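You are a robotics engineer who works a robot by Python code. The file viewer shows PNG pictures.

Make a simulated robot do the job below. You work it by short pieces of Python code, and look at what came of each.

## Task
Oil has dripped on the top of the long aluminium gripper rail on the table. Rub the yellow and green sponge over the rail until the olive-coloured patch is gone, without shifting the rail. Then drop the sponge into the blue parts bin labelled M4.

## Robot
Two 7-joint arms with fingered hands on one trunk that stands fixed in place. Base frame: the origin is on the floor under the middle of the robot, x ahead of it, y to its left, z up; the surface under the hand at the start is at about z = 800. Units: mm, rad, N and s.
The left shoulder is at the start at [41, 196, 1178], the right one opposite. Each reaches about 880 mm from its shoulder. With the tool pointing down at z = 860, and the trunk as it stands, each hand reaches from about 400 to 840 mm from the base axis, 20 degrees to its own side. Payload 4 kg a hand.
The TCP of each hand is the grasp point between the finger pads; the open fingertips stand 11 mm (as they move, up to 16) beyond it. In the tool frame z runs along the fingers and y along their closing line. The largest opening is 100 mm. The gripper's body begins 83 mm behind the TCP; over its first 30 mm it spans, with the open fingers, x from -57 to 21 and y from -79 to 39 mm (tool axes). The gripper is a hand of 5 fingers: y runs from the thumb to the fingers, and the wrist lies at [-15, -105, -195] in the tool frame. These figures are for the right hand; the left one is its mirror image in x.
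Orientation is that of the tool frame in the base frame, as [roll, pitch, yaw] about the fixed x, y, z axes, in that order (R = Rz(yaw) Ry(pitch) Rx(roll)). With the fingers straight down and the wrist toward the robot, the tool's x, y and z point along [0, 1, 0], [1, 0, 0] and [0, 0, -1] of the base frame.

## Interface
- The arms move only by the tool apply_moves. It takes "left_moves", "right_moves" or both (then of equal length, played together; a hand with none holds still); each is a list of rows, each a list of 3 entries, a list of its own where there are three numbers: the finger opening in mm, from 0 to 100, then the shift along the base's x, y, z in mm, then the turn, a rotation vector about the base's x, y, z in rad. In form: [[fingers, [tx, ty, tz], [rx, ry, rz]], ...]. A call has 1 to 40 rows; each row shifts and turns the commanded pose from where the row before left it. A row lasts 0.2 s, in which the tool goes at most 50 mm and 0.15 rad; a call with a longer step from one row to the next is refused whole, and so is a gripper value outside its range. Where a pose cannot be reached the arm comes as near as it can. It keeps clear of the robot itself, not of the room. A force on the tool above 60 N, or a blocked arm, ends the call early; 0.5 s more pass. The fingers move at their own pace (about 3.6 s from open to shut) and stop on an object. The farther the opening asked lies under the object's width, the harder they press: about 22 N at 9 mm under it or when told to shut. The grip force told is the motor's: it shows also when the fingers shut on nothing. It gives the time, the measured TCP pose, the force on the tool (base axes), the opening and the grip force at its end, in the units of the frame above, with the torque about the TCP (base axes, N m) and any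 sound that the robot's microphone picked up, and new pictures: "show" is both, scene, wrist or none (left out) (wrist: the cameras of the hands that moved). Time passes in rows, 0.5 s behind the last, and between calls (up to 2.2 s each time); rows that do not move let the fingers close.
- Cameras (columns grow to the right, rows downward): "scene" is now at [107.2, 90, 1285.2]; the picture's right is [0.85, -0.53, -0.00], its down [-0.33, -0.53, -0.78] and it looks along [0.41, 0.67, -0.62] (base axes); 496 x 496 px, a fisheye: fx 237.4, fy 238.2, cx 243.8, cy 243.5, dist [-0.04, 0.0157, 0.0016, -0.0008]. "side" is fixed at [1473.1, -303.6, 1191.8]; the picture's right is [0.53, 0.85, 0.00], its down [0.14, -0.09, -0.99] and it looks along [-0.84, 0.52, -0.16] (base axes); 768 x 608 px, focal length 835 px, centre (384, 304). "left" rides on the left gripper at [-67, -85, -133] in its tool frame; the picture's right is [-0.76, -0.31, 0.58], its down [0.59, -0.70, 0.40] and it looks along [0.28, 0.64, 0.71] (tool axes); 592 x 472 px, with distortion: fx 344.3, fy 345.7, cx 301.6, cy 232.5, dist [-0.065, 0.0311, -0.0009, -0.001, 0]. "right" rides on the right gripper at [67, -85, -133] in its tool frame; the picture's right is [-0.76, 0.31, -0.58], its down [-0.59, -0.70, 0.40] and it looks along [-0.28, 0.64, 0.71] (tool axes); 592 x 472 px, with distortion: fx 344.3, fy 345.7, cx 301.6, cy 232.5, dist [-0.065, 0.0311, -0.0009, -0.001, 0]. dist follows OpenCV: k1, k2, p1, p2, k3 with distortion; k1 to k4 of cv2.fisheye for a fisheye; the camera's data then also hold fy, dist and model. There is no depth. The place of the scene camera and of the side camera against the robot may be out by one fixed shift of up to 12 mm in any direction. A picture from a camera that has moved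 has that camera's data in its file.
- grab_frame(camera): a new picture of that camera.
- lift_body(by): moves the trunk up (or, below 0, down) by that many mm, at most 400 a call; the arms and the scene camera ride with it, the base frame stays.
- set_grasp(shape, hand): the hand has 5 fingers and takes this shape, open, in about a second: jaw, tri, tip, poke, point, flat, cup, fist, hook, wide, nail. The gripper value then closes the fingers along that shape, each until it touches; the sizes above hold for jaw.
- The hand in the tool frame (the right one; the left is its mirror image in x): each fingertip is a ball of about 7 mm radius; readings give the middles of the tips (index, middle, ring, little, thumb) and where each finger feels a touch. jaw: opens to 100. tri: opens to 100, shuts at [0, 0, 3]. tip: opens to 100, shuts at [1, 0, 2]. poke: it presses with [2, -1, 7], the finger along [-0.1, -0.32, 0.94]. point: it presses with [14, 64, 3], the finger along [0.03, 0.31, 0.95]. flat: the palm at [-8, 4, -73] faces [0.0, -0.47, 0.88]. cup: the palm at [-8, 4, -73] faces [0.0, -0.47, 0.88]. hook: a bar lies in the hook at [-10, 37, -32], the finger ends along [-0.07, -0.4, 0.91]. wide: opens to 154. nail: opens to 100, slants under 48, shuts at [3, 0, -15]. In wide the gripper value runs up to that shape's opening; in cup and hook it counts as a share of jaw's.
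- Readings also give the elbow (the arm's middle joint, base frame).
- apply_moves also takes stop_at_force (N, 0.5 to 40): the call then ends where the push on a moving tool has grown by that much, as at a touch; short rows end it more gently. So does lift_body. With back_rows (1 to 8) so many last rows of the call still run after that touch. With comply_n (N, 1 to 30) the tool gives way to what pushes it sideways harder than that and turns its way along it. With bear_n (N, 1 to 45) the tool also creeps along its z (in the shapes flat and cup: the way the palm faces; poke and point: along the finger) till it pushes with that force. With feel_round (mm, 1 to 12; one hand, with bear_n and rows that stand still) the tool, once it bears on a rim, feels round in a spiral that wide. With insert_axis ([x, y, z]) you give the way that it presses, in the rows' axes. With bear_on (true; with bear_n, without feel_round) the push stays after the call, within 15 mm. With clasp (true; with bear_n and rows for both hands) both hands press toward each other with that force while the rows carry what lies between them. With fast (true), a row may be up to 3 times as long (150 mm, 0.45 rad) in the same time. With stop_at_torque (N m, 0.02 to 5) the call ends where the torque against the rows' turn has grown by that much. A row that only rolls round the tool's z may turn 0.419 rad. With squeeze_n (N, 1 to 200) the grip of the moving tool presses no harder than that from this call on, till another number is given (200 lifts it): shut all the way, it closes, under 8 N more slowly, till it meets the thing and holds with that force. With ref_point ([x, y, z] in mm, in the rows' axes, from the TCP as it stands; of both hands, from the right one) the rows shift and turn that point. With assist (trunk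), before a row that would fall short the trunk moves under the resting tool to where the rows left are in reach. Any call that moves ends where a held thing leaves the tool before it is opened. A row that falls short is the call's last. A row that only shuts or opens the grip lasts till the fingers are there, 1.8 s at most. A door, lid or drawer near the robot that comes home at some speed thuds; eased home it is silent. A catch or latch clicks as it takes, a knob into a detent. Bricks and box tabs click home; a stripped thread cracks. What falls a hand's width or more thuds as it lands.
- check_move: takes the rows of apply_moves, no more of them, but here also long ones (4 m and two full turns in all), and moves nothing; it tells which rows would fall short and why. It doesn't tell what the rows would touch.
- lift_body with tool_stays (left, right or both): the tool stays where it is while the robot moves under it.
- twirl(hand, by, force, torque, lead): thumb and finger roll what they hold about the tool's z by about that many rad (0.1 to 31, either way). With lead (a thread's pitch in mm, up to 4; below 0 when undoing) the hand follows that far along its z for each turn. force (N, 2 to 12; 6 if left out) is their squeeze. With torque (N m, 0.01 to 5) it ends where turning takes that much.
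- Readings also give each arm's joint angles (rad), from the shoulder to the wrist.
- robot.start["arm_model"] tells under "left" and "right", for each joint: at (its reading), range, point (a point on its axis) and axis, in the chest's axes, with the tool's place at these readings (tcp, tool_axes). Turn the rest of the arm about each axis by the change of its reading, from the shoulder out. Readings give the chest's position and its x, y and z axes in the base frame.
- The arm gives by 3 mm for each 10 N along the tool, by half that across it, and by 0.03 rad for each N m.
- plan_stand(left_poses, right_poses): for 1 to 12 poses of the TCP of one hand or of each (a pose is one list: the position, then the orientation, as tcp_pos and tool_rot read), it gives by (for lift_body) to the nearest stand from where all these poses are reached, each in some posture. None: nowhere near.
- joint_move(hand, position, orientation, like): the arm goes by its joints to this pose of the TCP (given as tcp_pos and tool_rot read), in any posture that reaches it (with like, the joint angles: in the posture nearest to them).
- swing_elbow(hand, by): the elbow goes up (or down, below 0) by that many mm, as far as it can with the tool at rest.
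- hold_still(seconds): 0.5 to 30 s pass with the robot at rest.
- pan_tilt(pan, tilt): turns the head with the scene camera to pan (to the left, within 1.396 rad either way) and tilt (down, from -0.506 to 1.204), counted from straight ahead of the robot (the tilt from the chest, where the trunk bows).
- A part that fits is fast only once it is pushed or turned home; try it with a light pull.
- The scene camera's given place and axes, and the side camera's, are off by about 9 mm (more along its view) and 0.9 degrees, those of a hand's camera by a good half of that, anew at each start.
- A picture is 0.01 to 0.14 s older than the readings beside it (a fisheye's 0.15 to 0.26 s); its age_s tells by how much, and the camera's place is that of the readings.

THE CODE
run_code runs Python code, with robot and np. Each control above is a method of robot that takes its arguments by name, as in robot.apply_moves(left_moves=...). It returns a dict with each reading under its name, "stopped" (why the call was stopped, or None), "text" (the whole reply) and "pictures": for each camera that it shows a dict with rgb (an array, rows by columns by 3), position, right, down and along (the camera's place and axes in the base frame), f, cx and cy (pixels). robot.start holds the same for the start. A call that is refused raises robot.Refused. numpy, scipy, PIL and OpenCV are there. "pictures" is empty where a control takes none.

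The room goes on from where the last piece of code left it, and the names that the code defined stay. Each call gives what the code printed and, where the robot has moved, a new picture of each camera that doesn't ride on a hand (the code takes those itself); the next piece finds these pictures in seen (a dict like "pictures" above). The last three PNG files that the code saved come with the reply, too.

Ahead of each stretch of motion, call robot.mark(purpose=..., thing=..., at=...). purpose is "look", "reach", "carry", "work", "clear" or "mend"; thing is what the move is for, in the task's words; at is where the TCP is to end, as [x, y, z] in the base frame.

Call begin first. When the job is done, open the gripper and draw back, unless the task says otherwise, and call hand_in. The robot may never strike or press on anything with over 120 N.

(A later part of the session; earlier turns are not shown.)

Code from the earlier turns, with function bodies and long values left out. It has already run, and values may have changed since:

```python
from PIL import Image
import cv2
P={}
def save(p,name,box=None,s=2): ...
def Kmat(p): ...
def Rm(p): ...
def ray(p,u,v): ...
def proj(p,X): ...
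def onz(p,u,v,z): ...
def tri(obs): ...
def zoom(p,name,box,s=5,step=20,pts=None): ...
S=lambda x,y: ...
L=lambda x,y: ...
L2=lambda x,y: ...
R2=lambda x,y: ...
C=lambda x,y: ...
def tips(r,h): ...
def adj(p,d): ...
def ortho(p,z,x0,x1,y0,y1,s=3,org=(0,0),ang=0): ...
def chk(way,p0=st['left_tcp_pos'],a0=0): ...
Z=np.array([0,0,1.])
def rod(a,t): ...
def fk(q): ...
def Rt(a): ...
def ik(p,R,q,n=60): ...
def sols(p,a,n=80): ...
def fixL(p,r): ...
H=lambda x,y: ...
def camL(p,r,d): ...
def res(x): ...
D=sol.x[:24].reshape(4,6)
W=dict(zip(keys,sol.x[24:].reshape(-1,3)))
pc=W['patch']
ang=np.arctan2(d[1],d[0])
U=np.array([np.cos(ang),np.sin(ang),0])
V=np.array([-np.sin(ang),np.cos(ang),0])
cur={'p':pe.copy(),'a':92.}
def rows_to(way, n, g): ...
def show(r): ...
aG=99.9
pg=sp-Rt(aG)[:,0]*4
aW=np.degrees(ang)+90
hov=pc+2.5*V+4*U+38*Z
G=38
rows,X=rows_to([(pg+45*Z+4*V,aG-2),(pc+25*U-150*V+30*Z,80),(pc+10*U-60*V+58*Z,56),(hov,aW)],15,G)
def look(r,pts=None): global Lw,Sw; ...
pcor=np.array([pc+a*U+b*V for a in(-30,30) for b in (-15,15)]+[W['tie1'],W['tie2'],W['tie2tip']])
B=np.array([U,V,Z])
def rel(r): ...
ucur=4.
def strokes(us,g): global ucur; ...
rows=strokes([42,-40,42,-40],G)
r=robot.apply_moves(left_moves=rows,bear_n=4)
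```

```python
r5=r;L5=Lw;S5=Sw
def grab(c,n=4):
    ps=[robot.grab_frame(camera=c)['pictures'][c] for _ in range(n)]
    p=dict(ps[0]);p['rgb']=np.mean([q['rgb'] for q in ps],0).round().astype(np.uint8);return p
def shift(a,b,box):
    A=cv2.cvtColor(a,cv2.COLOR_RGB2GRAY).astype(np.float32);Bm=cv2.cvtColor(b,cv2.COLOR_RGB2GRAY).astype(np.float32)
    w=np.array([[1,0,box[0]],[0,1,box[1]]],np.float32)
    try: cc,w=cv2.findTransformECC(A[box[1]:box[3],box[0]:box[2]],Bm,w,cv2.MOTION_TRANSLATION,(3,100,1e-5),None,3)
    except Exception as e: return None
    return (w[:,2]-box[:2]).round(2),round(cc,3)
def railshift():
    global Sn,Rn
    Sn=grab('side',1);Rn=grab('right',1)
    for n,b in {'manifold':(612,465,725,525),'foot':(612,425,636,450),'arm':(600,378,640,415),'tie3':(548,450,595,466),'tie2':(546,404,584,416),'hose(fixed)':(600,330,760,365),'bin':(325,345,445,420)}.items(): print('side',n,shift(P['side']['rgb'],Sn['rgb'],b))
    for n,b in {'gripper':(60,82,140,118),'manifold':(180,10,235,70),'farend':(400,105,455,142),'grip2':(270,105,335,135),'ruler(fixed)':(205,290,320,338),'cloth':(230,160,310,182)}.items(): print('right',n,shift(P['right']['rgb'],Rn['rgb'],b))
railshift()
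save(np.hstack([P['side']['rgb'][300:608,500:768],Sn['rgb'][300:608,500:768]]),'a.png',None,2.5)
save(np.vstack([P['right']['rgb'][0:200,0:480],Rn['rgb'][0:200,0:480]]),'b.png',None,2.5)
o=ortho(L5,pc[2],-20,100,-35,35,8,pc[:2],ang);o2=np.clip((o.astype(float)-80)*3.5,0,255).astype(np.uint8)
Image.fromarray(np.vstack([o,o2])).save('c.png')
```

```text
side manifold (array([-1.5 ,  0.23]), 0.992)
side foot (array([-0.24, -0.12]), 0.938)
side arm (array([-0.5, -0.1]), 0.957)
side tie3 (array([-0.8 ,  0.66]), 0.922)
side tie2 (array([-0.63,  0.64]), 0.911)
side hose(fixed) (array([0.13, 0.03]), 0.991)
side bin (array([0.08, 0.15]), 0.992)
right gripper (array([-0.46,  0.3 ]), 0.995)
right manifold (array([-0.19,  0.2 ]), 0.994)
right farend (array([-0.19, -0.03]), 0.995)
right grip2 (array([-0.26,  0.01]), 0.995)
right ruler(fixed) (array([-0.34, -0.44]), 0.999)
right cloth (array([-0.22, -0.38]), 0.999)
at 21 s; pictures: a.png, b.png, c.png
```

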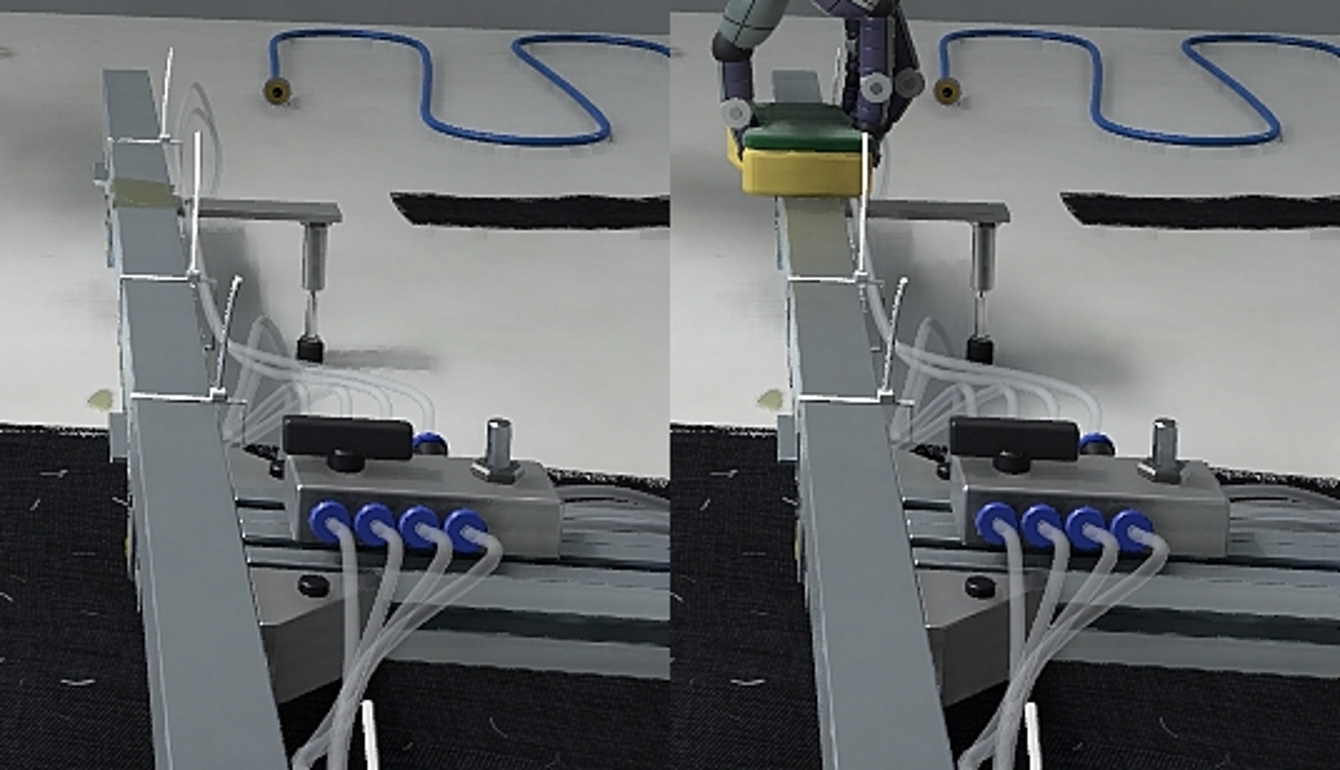

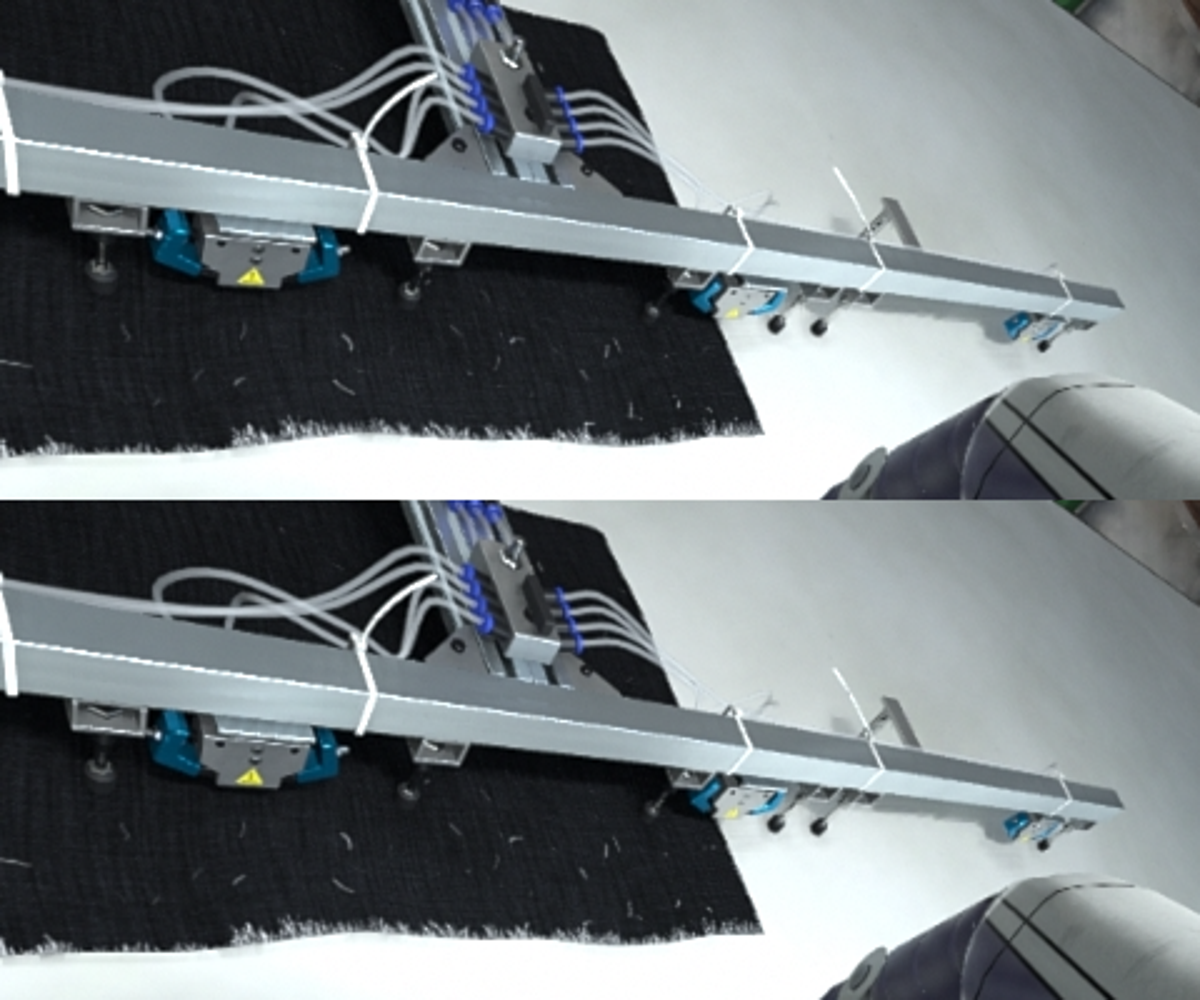

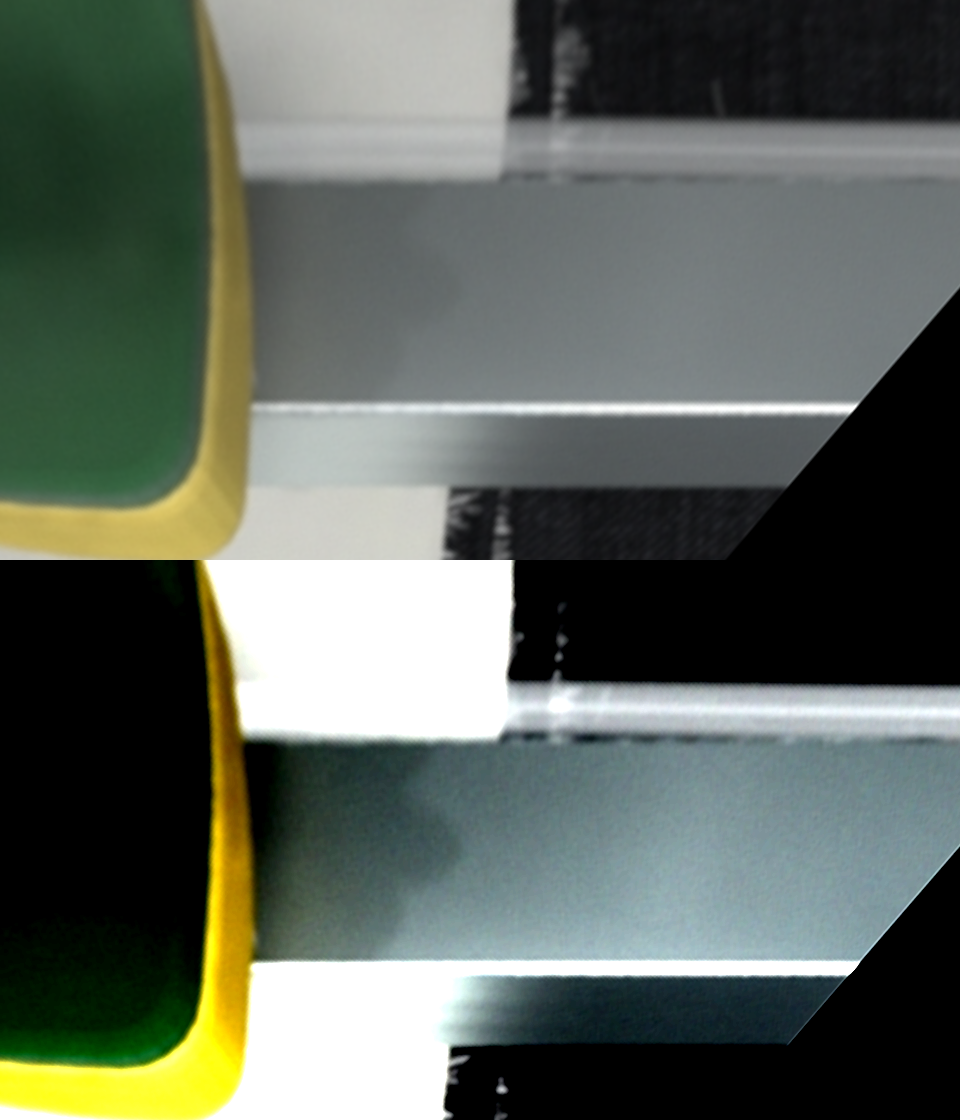

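```python
robot.mark(purpose='work',thing='olive-coloured patch on the rail',at=(pc-55*U+2.5*V+18*Z).round().tolist())
rows=strokes([40,-40,40,-56],G);print(len(rows))
r=robot.apply_moves(left_moves=rows,bear_n=4);show(r);rel(r)
look(r,pcor);r6=r;L6=Lw
railshift()
o=ortho(L6,pc[2],-20,100,-35,35,8,pc[:2],ang);o2=np.clip((o.astype(float)-80)*3.5,0,255).astype(np.uint8)
Image.fromarray(np.vstack([o,o2])).save('c.png')
```

```text
21
clock: 25.7
left_tcp_pos: [658.4, 476.8, 933.1]
left_tool_rot: [3.14, 0.001, 2.424]
left_force: [1.5, -0.9, 4.1]
left_torque: [-0.03, 0.03, 0.05]
left_gripper_width: 36.3
left_grasp_force: 0.0
left_shape: jaw
left_fingertips: [[-6.3, 24.2, 4.5], [11.3, 24.4, 4.1], [27.6, 20.2, 0.8], [43.0, 20.2, -11.8], [-0.8, -34.2, 2.9]]
left_joint angles: [1.602, 0.951, -1.658, 1.206, 0.974, -1.197, 1.265]
left_elbow: [262.3, 457.2, 1164.1]
left joints allow a turn about the tool's z of: [1.571, -1.047]
chest position: [20.9, 0.6, 1177.3]
stopped None
uvz [-52.5   2.4  17.2] F uvz [1.7 0.3 4.1]
side manifold (array([-1.51,  0.42]), 0.993)
side foot (array([-0.33,  0.02]), 0.906)
side arm (array([-0.55,  0.15]), 0.95)
side tie3 (array([-0.86,  0.89]), 0.945)
side tie2 (array([-0.68,  0.91]), 0.941)
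side hose(fixed) (array([0.07, 0.02]), 0.996)
side bin (array([0.07, 0.13]), 0.991)
right gripper (array([-0.47,  0.46]), 0.994)
right manifold (array([-0.23,  0.35]), 0.993)
right farend (array([-0.21,  0.01]), 0.995)
right grip2 (array([-0.28,  0.07]), 0.994)
right ruler(fixed) (array([-0.4 , -0.41]), 0.997)
right cloth (array([-0.21, -0.27]), 0.999)
at 26 s; pictures: scene, side, a.png, b.png, c.png
```

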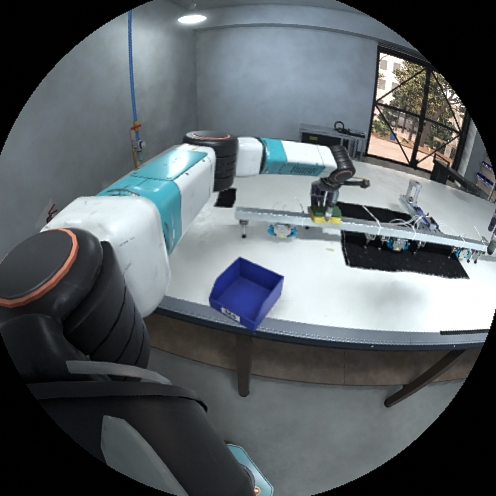

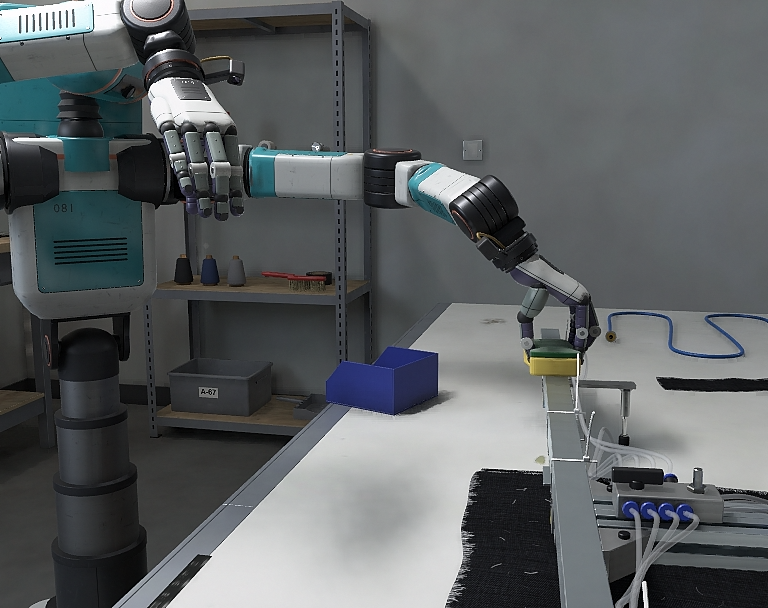

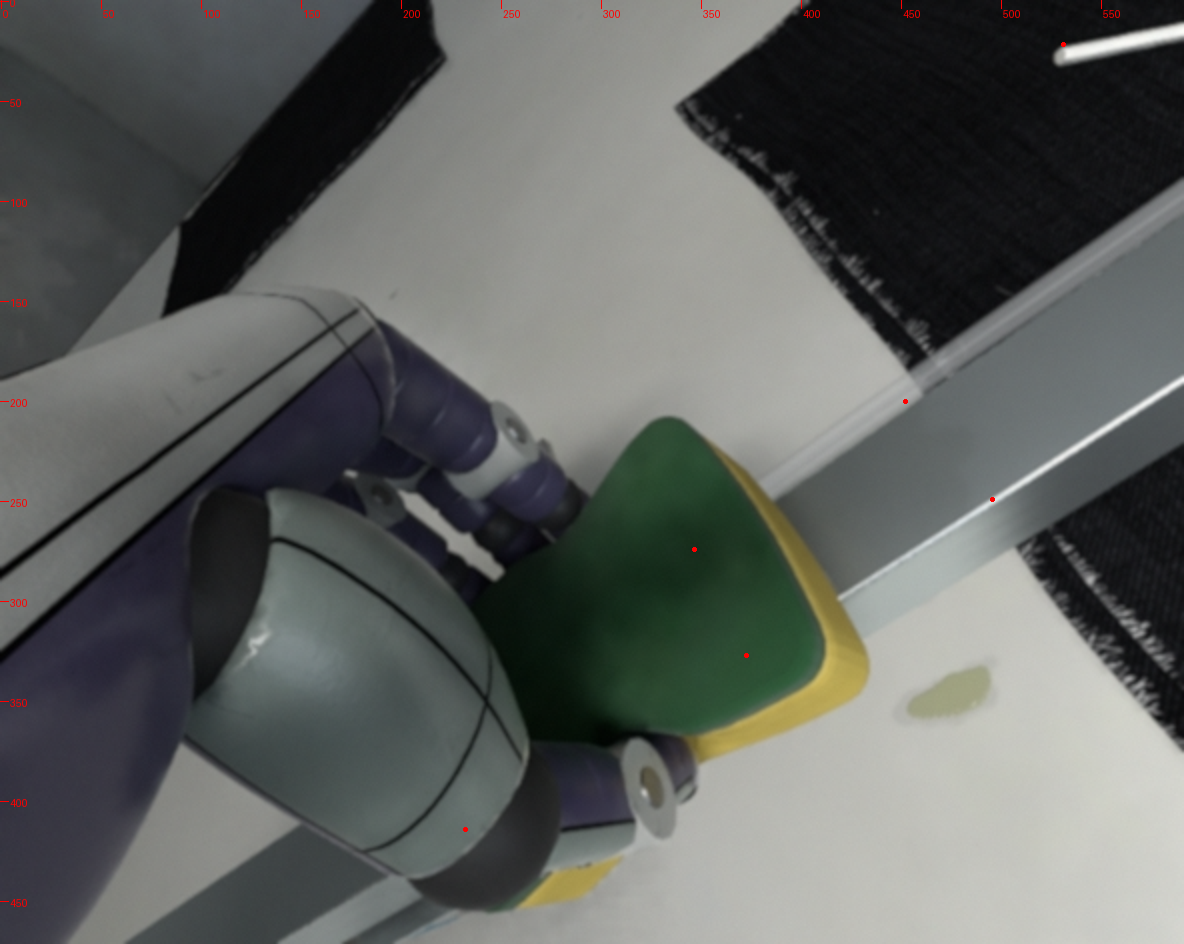

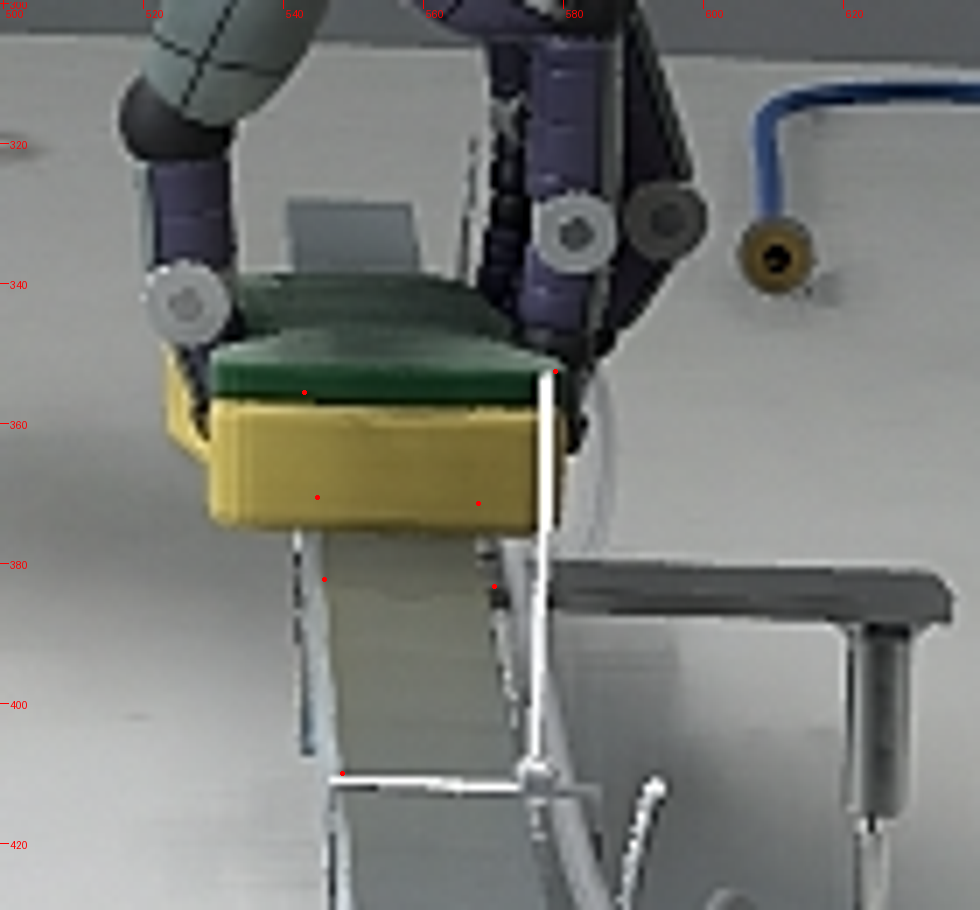

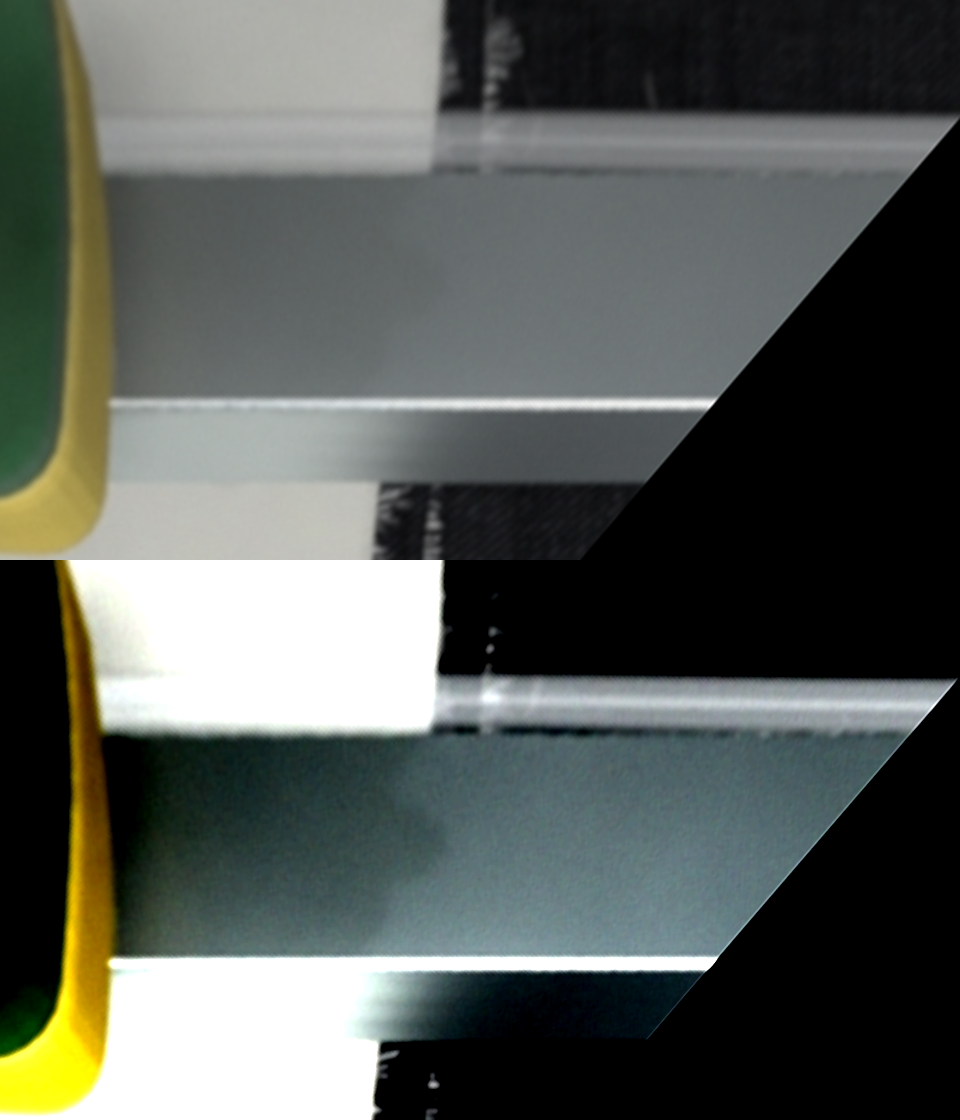

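```python
for Lx,du in ((L5,0),(L6,-1.5)):
    for u0 in (14,20,26,31,40,46,55):
        o=ortho(Lx,pc[2],u0+du,u0+du+4,-4,3,4,pc[:2],ang);print(u0,o.reshape(-1,3).mean(0).round(1))
    print()
bcor=np.array([W[k] for k in ['binE','binF','binG','binH']]);bc=bcor.mean(0)
e1=(W['binE']-W['binH']+W['binF']-W['binG'])[:2]/2;e2=(W['binE']-W['binF']+W['binH']-W['binG'])[:2]/2
print(bc,np.linalg.norm(e1),np.linalg.norm(e2),np.degrees(np.arctan2(e1[1],e1[0])),np.degrees(np.arctan2(e2[1],e2[0])))
p6=np.array(r6['left_tcp_pos'])
for a,zz in ((24,915),(24,930),(-66,915)):
    rr=chk([(p6+35*Z,aW),([520,440,965],(aW+a)/2),([370,412,zz+10],a),([325,403,zz],a),([325,403,845],a),([325,403,zz],a),([400,420,1000],a)],p6,aW)
zoom(P['scene'],'a.png',(205,280,275,335),12)
```

```text
14 [89.  93.  89.6]
20 [ 95.3 100.3  98.2]
26 [ 96.5 102.4 102. ]
31 [ 98.6 104.6 104.6]
40 [108.  114.3 115.1]
46 [110.4 116.8 117.8]
55 [114.6 121.2 122.2]

14 [92.1 97.6 97.1]
20 [94.1 99.7 99.2]
26 [ 96.4 101.9 101.4]
31 [ 97.9 103.6 103.4]
40 [105.4 111.7 112.7]
46 [106.6 112.7 113.7]
55 [107.  112.9 114. ]

[320.60391126 404.25352686 855.3240089 ] 133.9023903661416 130.48308716929068 24.16583597718737 113.71754085738047
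every row is in reach
left fingertips at the last pose, as now bent (base frame): [[423.0, 428.0, 993.0], [416.0, 443.0, 994.0], [405.0, 457.0, 997.0], [399.0, 470.0, 1010.0], [367.0, 408.0, 995.0]]
left hand would fall short: row 4, 6 (row 4: joint 4 at its end (1 is at the shoulder); short by 4.0 mm and 0.0 rad; another posture of the arm reaches the last pose; with assist the robot looks for a place from which the rows are in reach)
left fingertips at the last pose, as now bent (base frame): [[423.0, 428.0, 993.0], [416.0, 443.0, 994.0], [405.0, 457.0, 997.0], [399.0, 470.0, 1010.0], [367.0, 408.0, 995.0]]
every row is in reach
left fingertips at the last pose, as now bent (base frame): [[403.0, 398.0, 993.0], [418.0, 405.0, 994.0], [432.0, 416.0, 997.0], [445.0, 422.0, 1010.0], [383.0, 454.0, 995.0]]
at 26 s; pictures: scene, side, a.png
```

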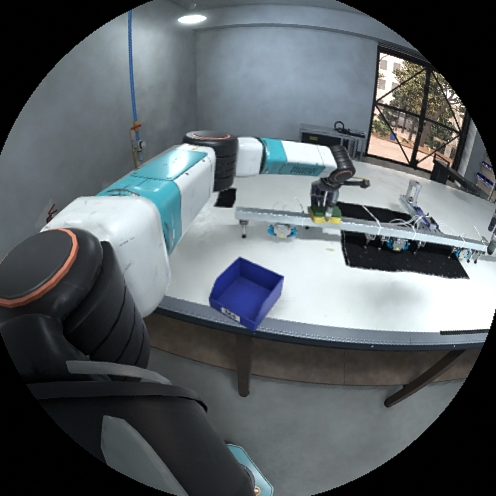

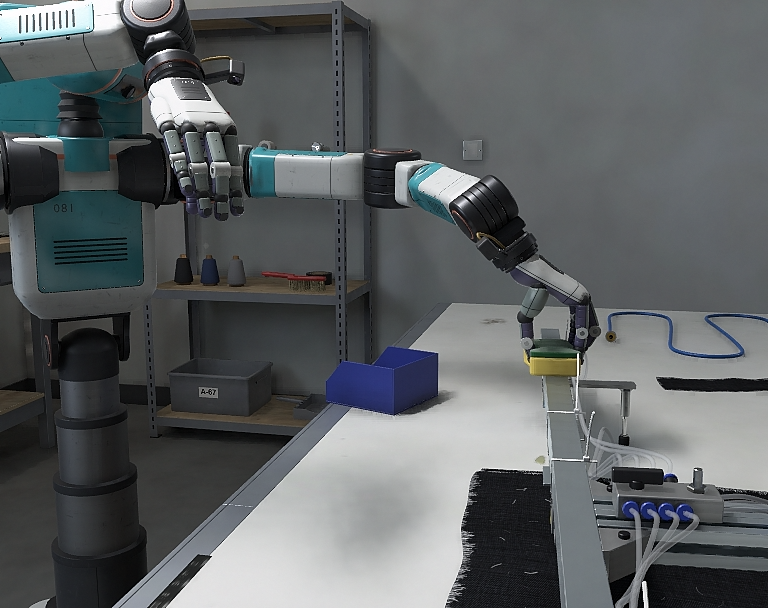

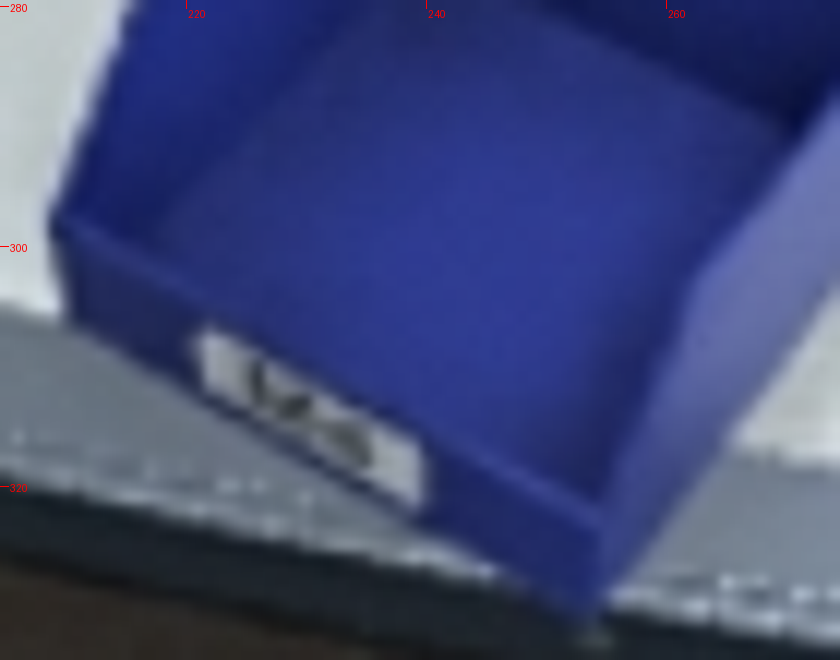

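```python
cur.update(p=pc-56*U+2.5*V+(p6[2]-pc[2]-1)*Z,a=aW)
mid=np.array([580,458,968.])
rows,X=rows_to([(cur['p']+24*Z-2*V,aW),(cur['p']+36*Z+[-25,-8,0],46),(mid,41)],7,G);print(X.round())
robot.mark(purpose='carry',thing='sponge to the blue parts bin M4',at=[325,403,845])
r=robot.apply_moves(left_moves=rows);show(r);rel(r);r7=r
cur.update(p=mid.copy(),a=41)
look(r,pcor);L7=Lw
railshift()
o=ortho(L7,pc[2],-110,110,-30,30,5,pc[:2],ang);o2=np.clip((o.astype(float)-o[120:180,400:700].mean())*3.5+128,0,255).astype(np.uint8)
o3=ortho(Sw,pc[2],-110,110,-30,30,5,pc[:2],ang)
Image.fromarray(np.vstack([o,o2,o3])).save('c.png')
```

```text
[[656. 479. 932.  49.]
 [656. 479. 942.  49.]
 [655. 478. 956.  49.]
 [640. 474. 966.  47.]
 [621. 468. 968.  45.]
 [603. 464. 968.  43.]
 [588. 460. 968.  42.]
 [580. 458. 968.  41.]]
clock: 27.5
left_tcp_pos: [579.9, 457.1, 966.3]
left_tool_rot: [-3.14, 0.004, 2.286]
left_force: [0.3, -0.1, 0.3]
left_torque: [0.02, 0.0, -0.03]
left_gripper_width: 35.9
left_grasp_force: 0.2
left_shape: jaw
left_fingertips: [[-6.3, 24.2, 4.5], [11.3, 24.4, 4.1], [27.6, 20.2, 0.8], [43.2, 19.9, -12.1], [-0.8, -34.2, 2.9]]
left_joint angles: [1.637, 1.215, -1.609, 1.651, 0.958, -1.286, 1.257]
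left_elbow: [191.8, 505.4, 1174.4]
left joints allow a turn about the tool's z of: [2.269, -1.92]
chest position: [21.4, 0.8, 1177.3]
stopped None
uvz [-98.7 -64.1  50.4] F uvz [0.3 0.1 0.3]
side manifold (array([0.01, 0.  ]), 0.999)
side foot (array([-0.21, -0.46]), 0.895)
side arm (array([-0.06, -0.05]), 0.966)
side tie3 (array([0.08, 0.02]), 0.993)
side tie2 (array([0.08, 0.01]), 0.992)
side hose(fixed) (array([0., 0.]), 0.999)
side bin (array([0.01, 0.11]), 0.996)
right gripper (array([-0.34, -0.43]), 0.995)
right manifold (array([-0.23, -0.42]), 0.993)
right farend (array([ 0.07, -0.32]), 0.996)
right grip2 (array([-0.13, -0.36]), 0.997)
right ruler(fixed) (array([-0.3 , -0.25]), 0.999)
right cloth (array([-0.16, -0.33]), 0.999)
at 27 s; pictures: scene, side, a.png, b.png, c.png
```

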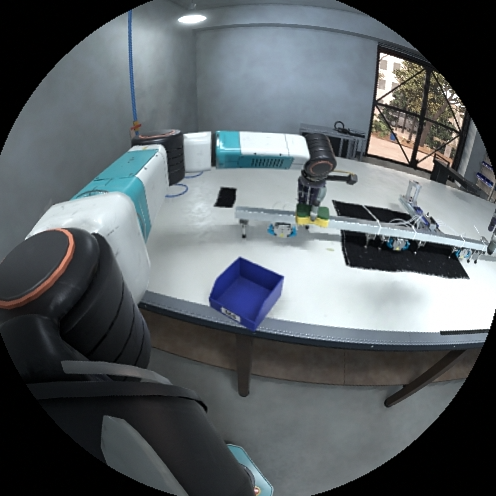

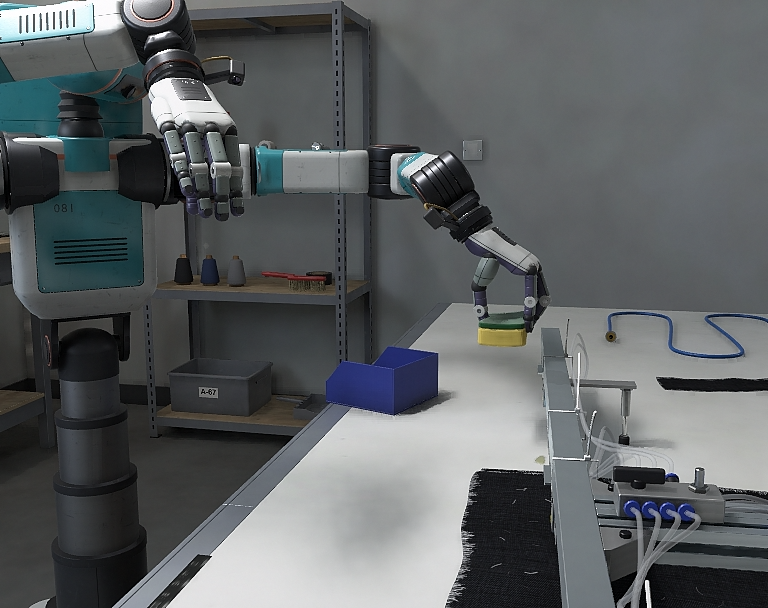

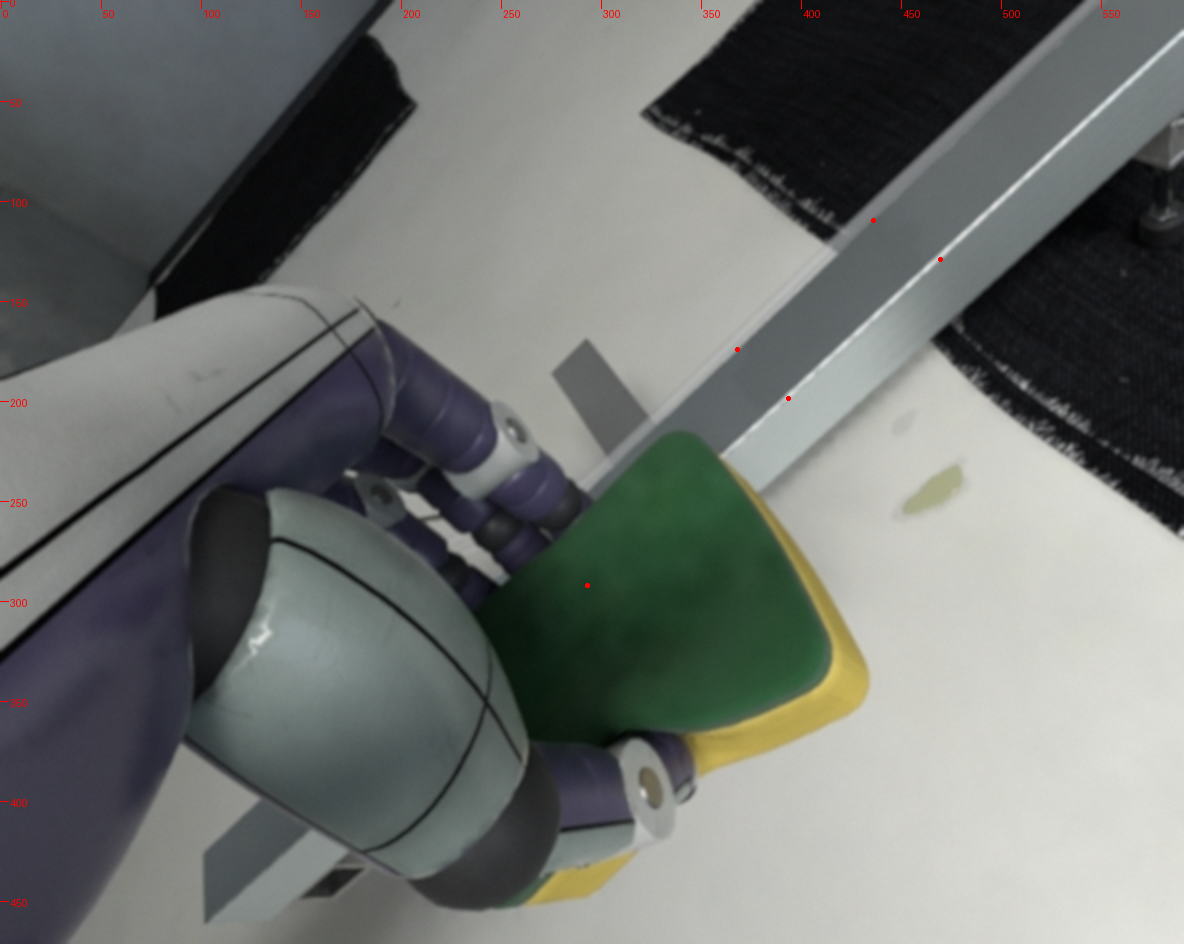

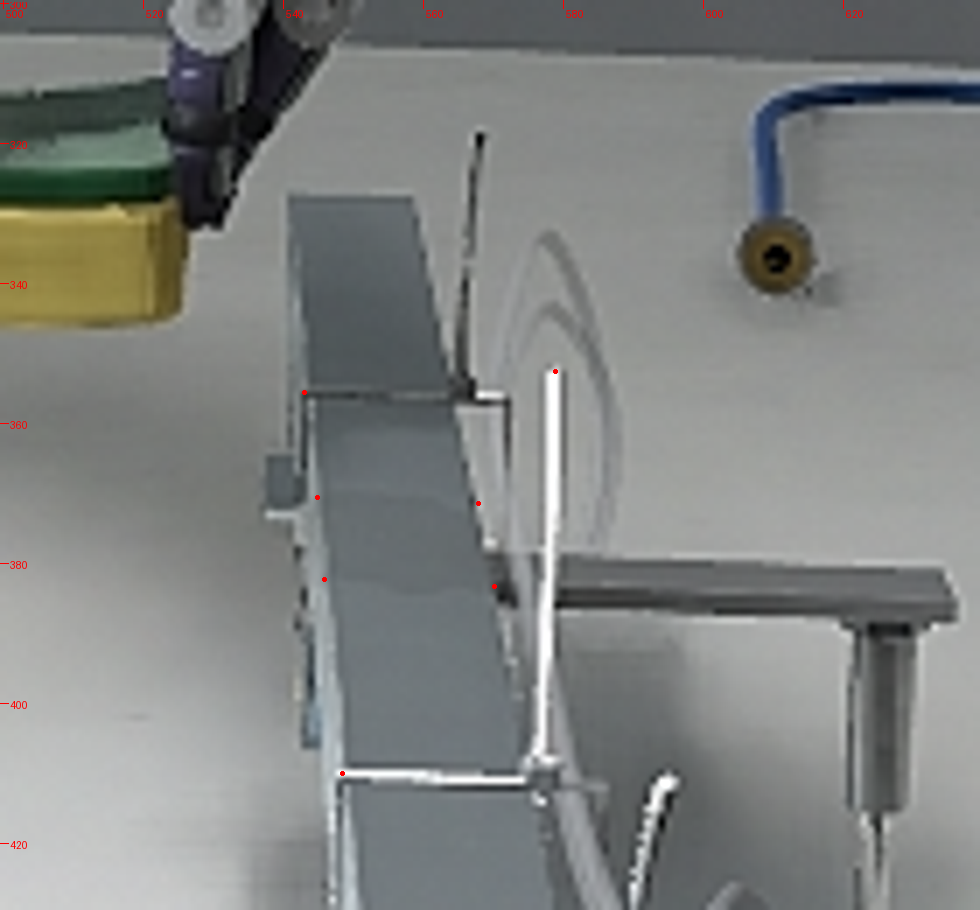

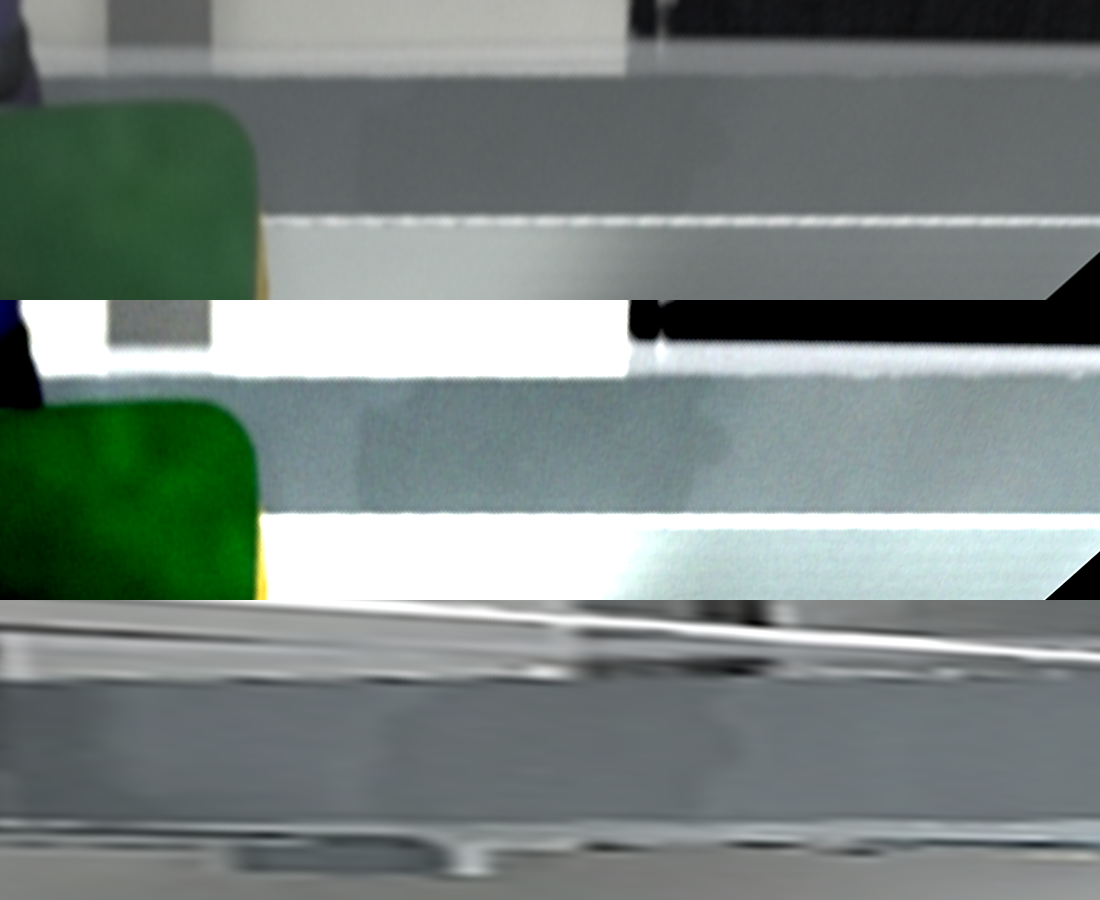

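```python
aB=24.
E1=Rt(aB)[:,1];E2=Rt(aB)[:,0]
pb=bc-5*E1-5*E2;pb[2]=853
way=[(pb+120*E1+80*Z,28),(pb+45*E1+66*Z,aB),(pb+12*E1+48*Z,aB),(pb+2*E1+22*Z,aB),(pb,aB)]
rows,X=rows_to(way,15,G);print(X.round())
c=robot.check_move(left_moves=rows);print(c['text'])
if 'every row' in c['text']:
    robot.mark(purpose='carry',thing='sponge to the blue parts bin M4',at=pb.round().tolist())
    r=robot.apply_moves(left_moves=rows);show(r);r8=r
    cur.update(p=pb.copy(),a=aB)
    Lw=camL(robot.grab_frame(camera='left')['pictures']['left'],r,D[2]);zoom(Lw,'a.png',(0,0,592,472),2,step=50,pts=bcor)
    zoom(adj(robot.grab_frame(camera='side')['pictures']['side'],D[1]),'b.png',(310,290,460,430),6,pts=bcor)
```

```text
[[580. 458. 968.  41.]
 [572. 458. 966.  40.]
 [558. 458. 963.  39.]
 [540. 457. 958.  37.]
 [518. 456. 953.  35.]
 [494. 454. 948.  33.]
 [468. 452. 942.  31.]
 [441. 448. 936.  29.]
 [414. 443. 930.  27.]
 [387. 431. 926.  25.]
 [363. 418. 920.  24.]
 [340. 407. 910.  24.]
 [326. 401. 895.  24.]
 [320. 399. 876.  24.]
 [318. 398. 862.  24.]
 [318. 398. 853.  24.]]
every row is in reach
left fingertips at the last pose, as now bent (base frame): [[344.0, 403.0, 847.0], [336.0, 418.0, 848.0], [326.0, 432.0, 851.0], [319.0, 445.0, 864.0], [288.0, 384.0, 849.0]]
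clock: 30.9
left_tcp_pos: [317.0, 397.4, 852.4]
left_tool_rot: [-3.136, 0.003, 1.99]
left_force: [0.9, -0.3, 0.0]
left_torque: [0.05, -0.01, 0.01]
left_gripper_width: 35.9
left_grasp_force: 0.6
left_shape: jaw
left_fingertips: [[-6.3, 24.2, 4.5], [11.3, 24.4, 4.1], [27.6, 20.2, 0.8], [43.2, 19.9, -12.1], [-0.8, -34.2, 2.9]]
left_joint angles: [1.463, 1.838, -1.962, 2.464, 0.447, -0.997, 1.45]
left_elbow: [-24.5, 533.8, 1174.5]
left joints allow a turn about the tool's z of: [0.698, -1.571]
chest position: [20.9, 0.8, 1177.8]
stopped None
at 31 s; pictures: scene, side, a.png, b.png
```

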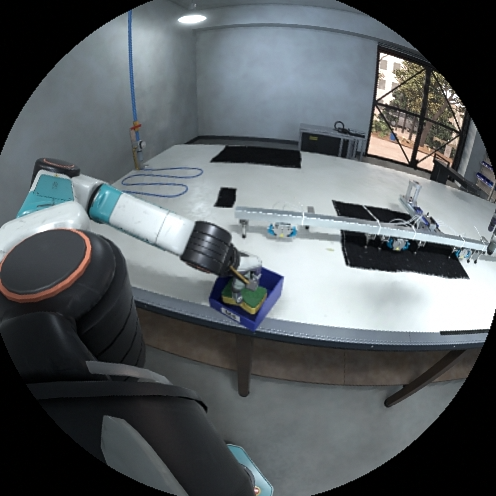

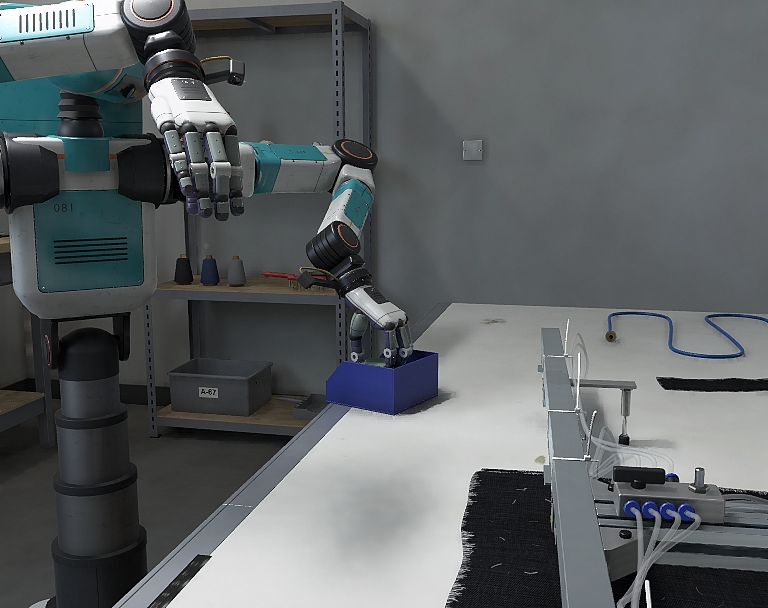

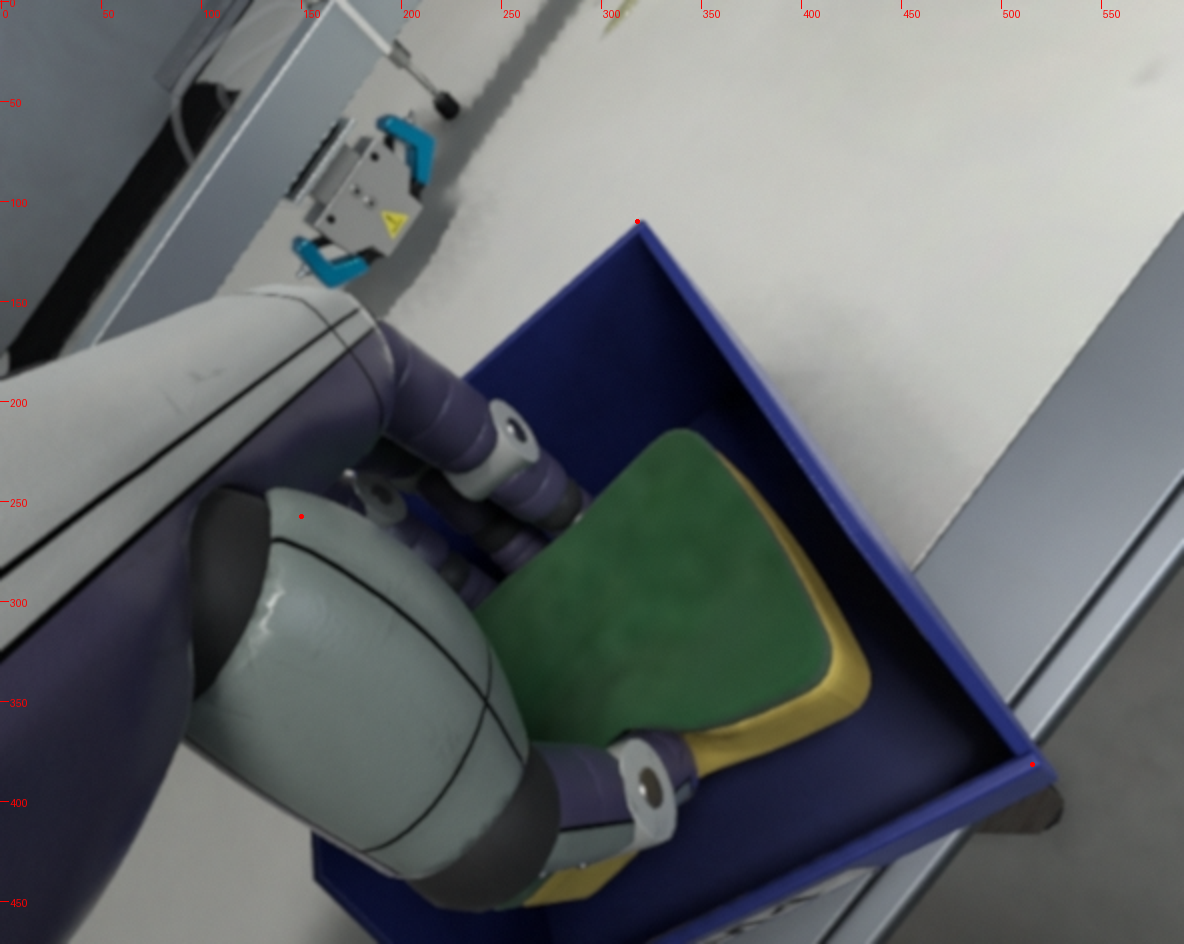

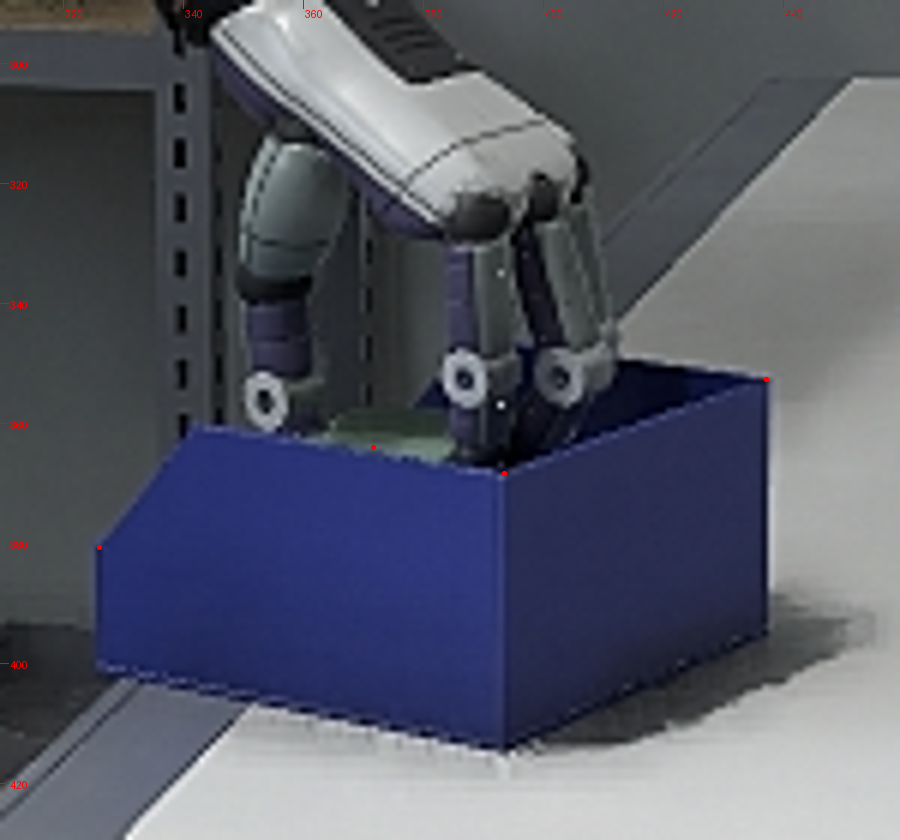

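```python
pend=pb+100*E1+150*Z
rows,X=rows_to([(pb+2*E1+25*Z,aB),(pb+12*E1+52*Z,aB),(pend,aB)],10,[76]*4+[100]*6);print(X.round())
rows=[[76,[0,0,0],[0,0,0]]]*2+rows
c=robot.check_move(left_moves=rows);print(c['text'])
if 'every row' in c['text']:
    robot.mark(purpose='clear',thing='sponge in the blue parts bin M4',at=pend.round().tolist())
    r=robot.apply_moves(left_moves=rows);show(r);r9=r
    cur.update(p=pend.copy(),a=aB)
    Lw=camL(robot.grab_frame(camera='left')['pictures']['left'],r,D[2]);zoom(Lw,'a.png',(0,0,592,472),2,step=50,pts=np.vstack([bcor,pcor]))
    zoom(adj(robot.grab_frame(camera='scene')['pictures']['scene'],D[0]),'b.png',(200,180,400,340),5.5,pts=bcor)
    railshift();zoom(Sn,'c.png',(310,300,650,500),3.5)
```

```text
[[ 318.  398.  853.   24.]
 [ 318.  398.  862.   24.]
 [ 320.  398.  877.   24.]
 [ 325.  401.  896.   24.]
 [ 335.  405.  917.   24.]
 [ 347.  410.  937.   24.]
 [ 361.  417.  957.   24.]
 [ 376.  423.  974.   24.]
 [ 390.  430.  988.   24.]
 [ 402.  435.  998.   24.]
 [ 409.  438. 1003.   24.]]
every row is in reach
left fingertips at the last pose, as now bent (base frame): [[435.0, 444.0, 997.0], [427.0, 459.0, 998.0], [417.0, 473.0, 1001.0], [410.0, 486.0, 1014.0], [379.0, 424.0, 999.0]]
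clock: 34.3
left_tcp_pos: [410.6, 438.9, 1001.7]
left_tool_rot: [-3.141, -0.003, 1.991]
left_force: [-0.9, 0.1, -0.2]
left_torque: [0.01, -0.01, 0.0]
left_gripper_width: 99.5
left_grasp_force: 0.1
left_shape: jaw
left_fingertips: [[-6.1, 54.8, 0.2], [11.3, 56.7, 3.8], [27.9, 58.1, -0.4], [42.8, 53.0, -20.9], [1.4, -58.4, 2.8]]
left_joint angles: [1.628, 1.728, -1.48, 2.244, 1.084, -1.257, 1.009]
left_elbow: [18.4, 540.4, 1175.9]
left joints allow a turn about the tool's z of: [3.84, -2.094]
chest position: [21.1, 1.4, 1176.2]
stopped None
side manifold (array([0.  , 0.01]), 0.999)
side foot (array([ 0.  , -0.02]), 0.999)
side arm (array([-0.04, -0.  ]), 0.999)
side tie3 (array([ 0.08, -0.01]), 0.994)
side tie2 (array([-0.02,  0.02]), 0.986)
side hose(fixed) (array([-0.01, -0.  ]), 0.999)
side bin (array([0.01, 0.06]), 0.998)
right gripper (array([-0.3 , -0.35]), 0.996)
right manifold (array([-0.23, -0.33]), 0.995)
right farend (array([-0.02, -0.22]), 0.997)
right grip2 (array([-0.18, -0.26]), 0.997)
right ruler(fixed) (array([-0.34, -0.21]), 0.999)
right cloth (array([-0.16, -0.18]), 0.999)
at 34 s; pictures: scene, side, a.png, b.png, c.png
```

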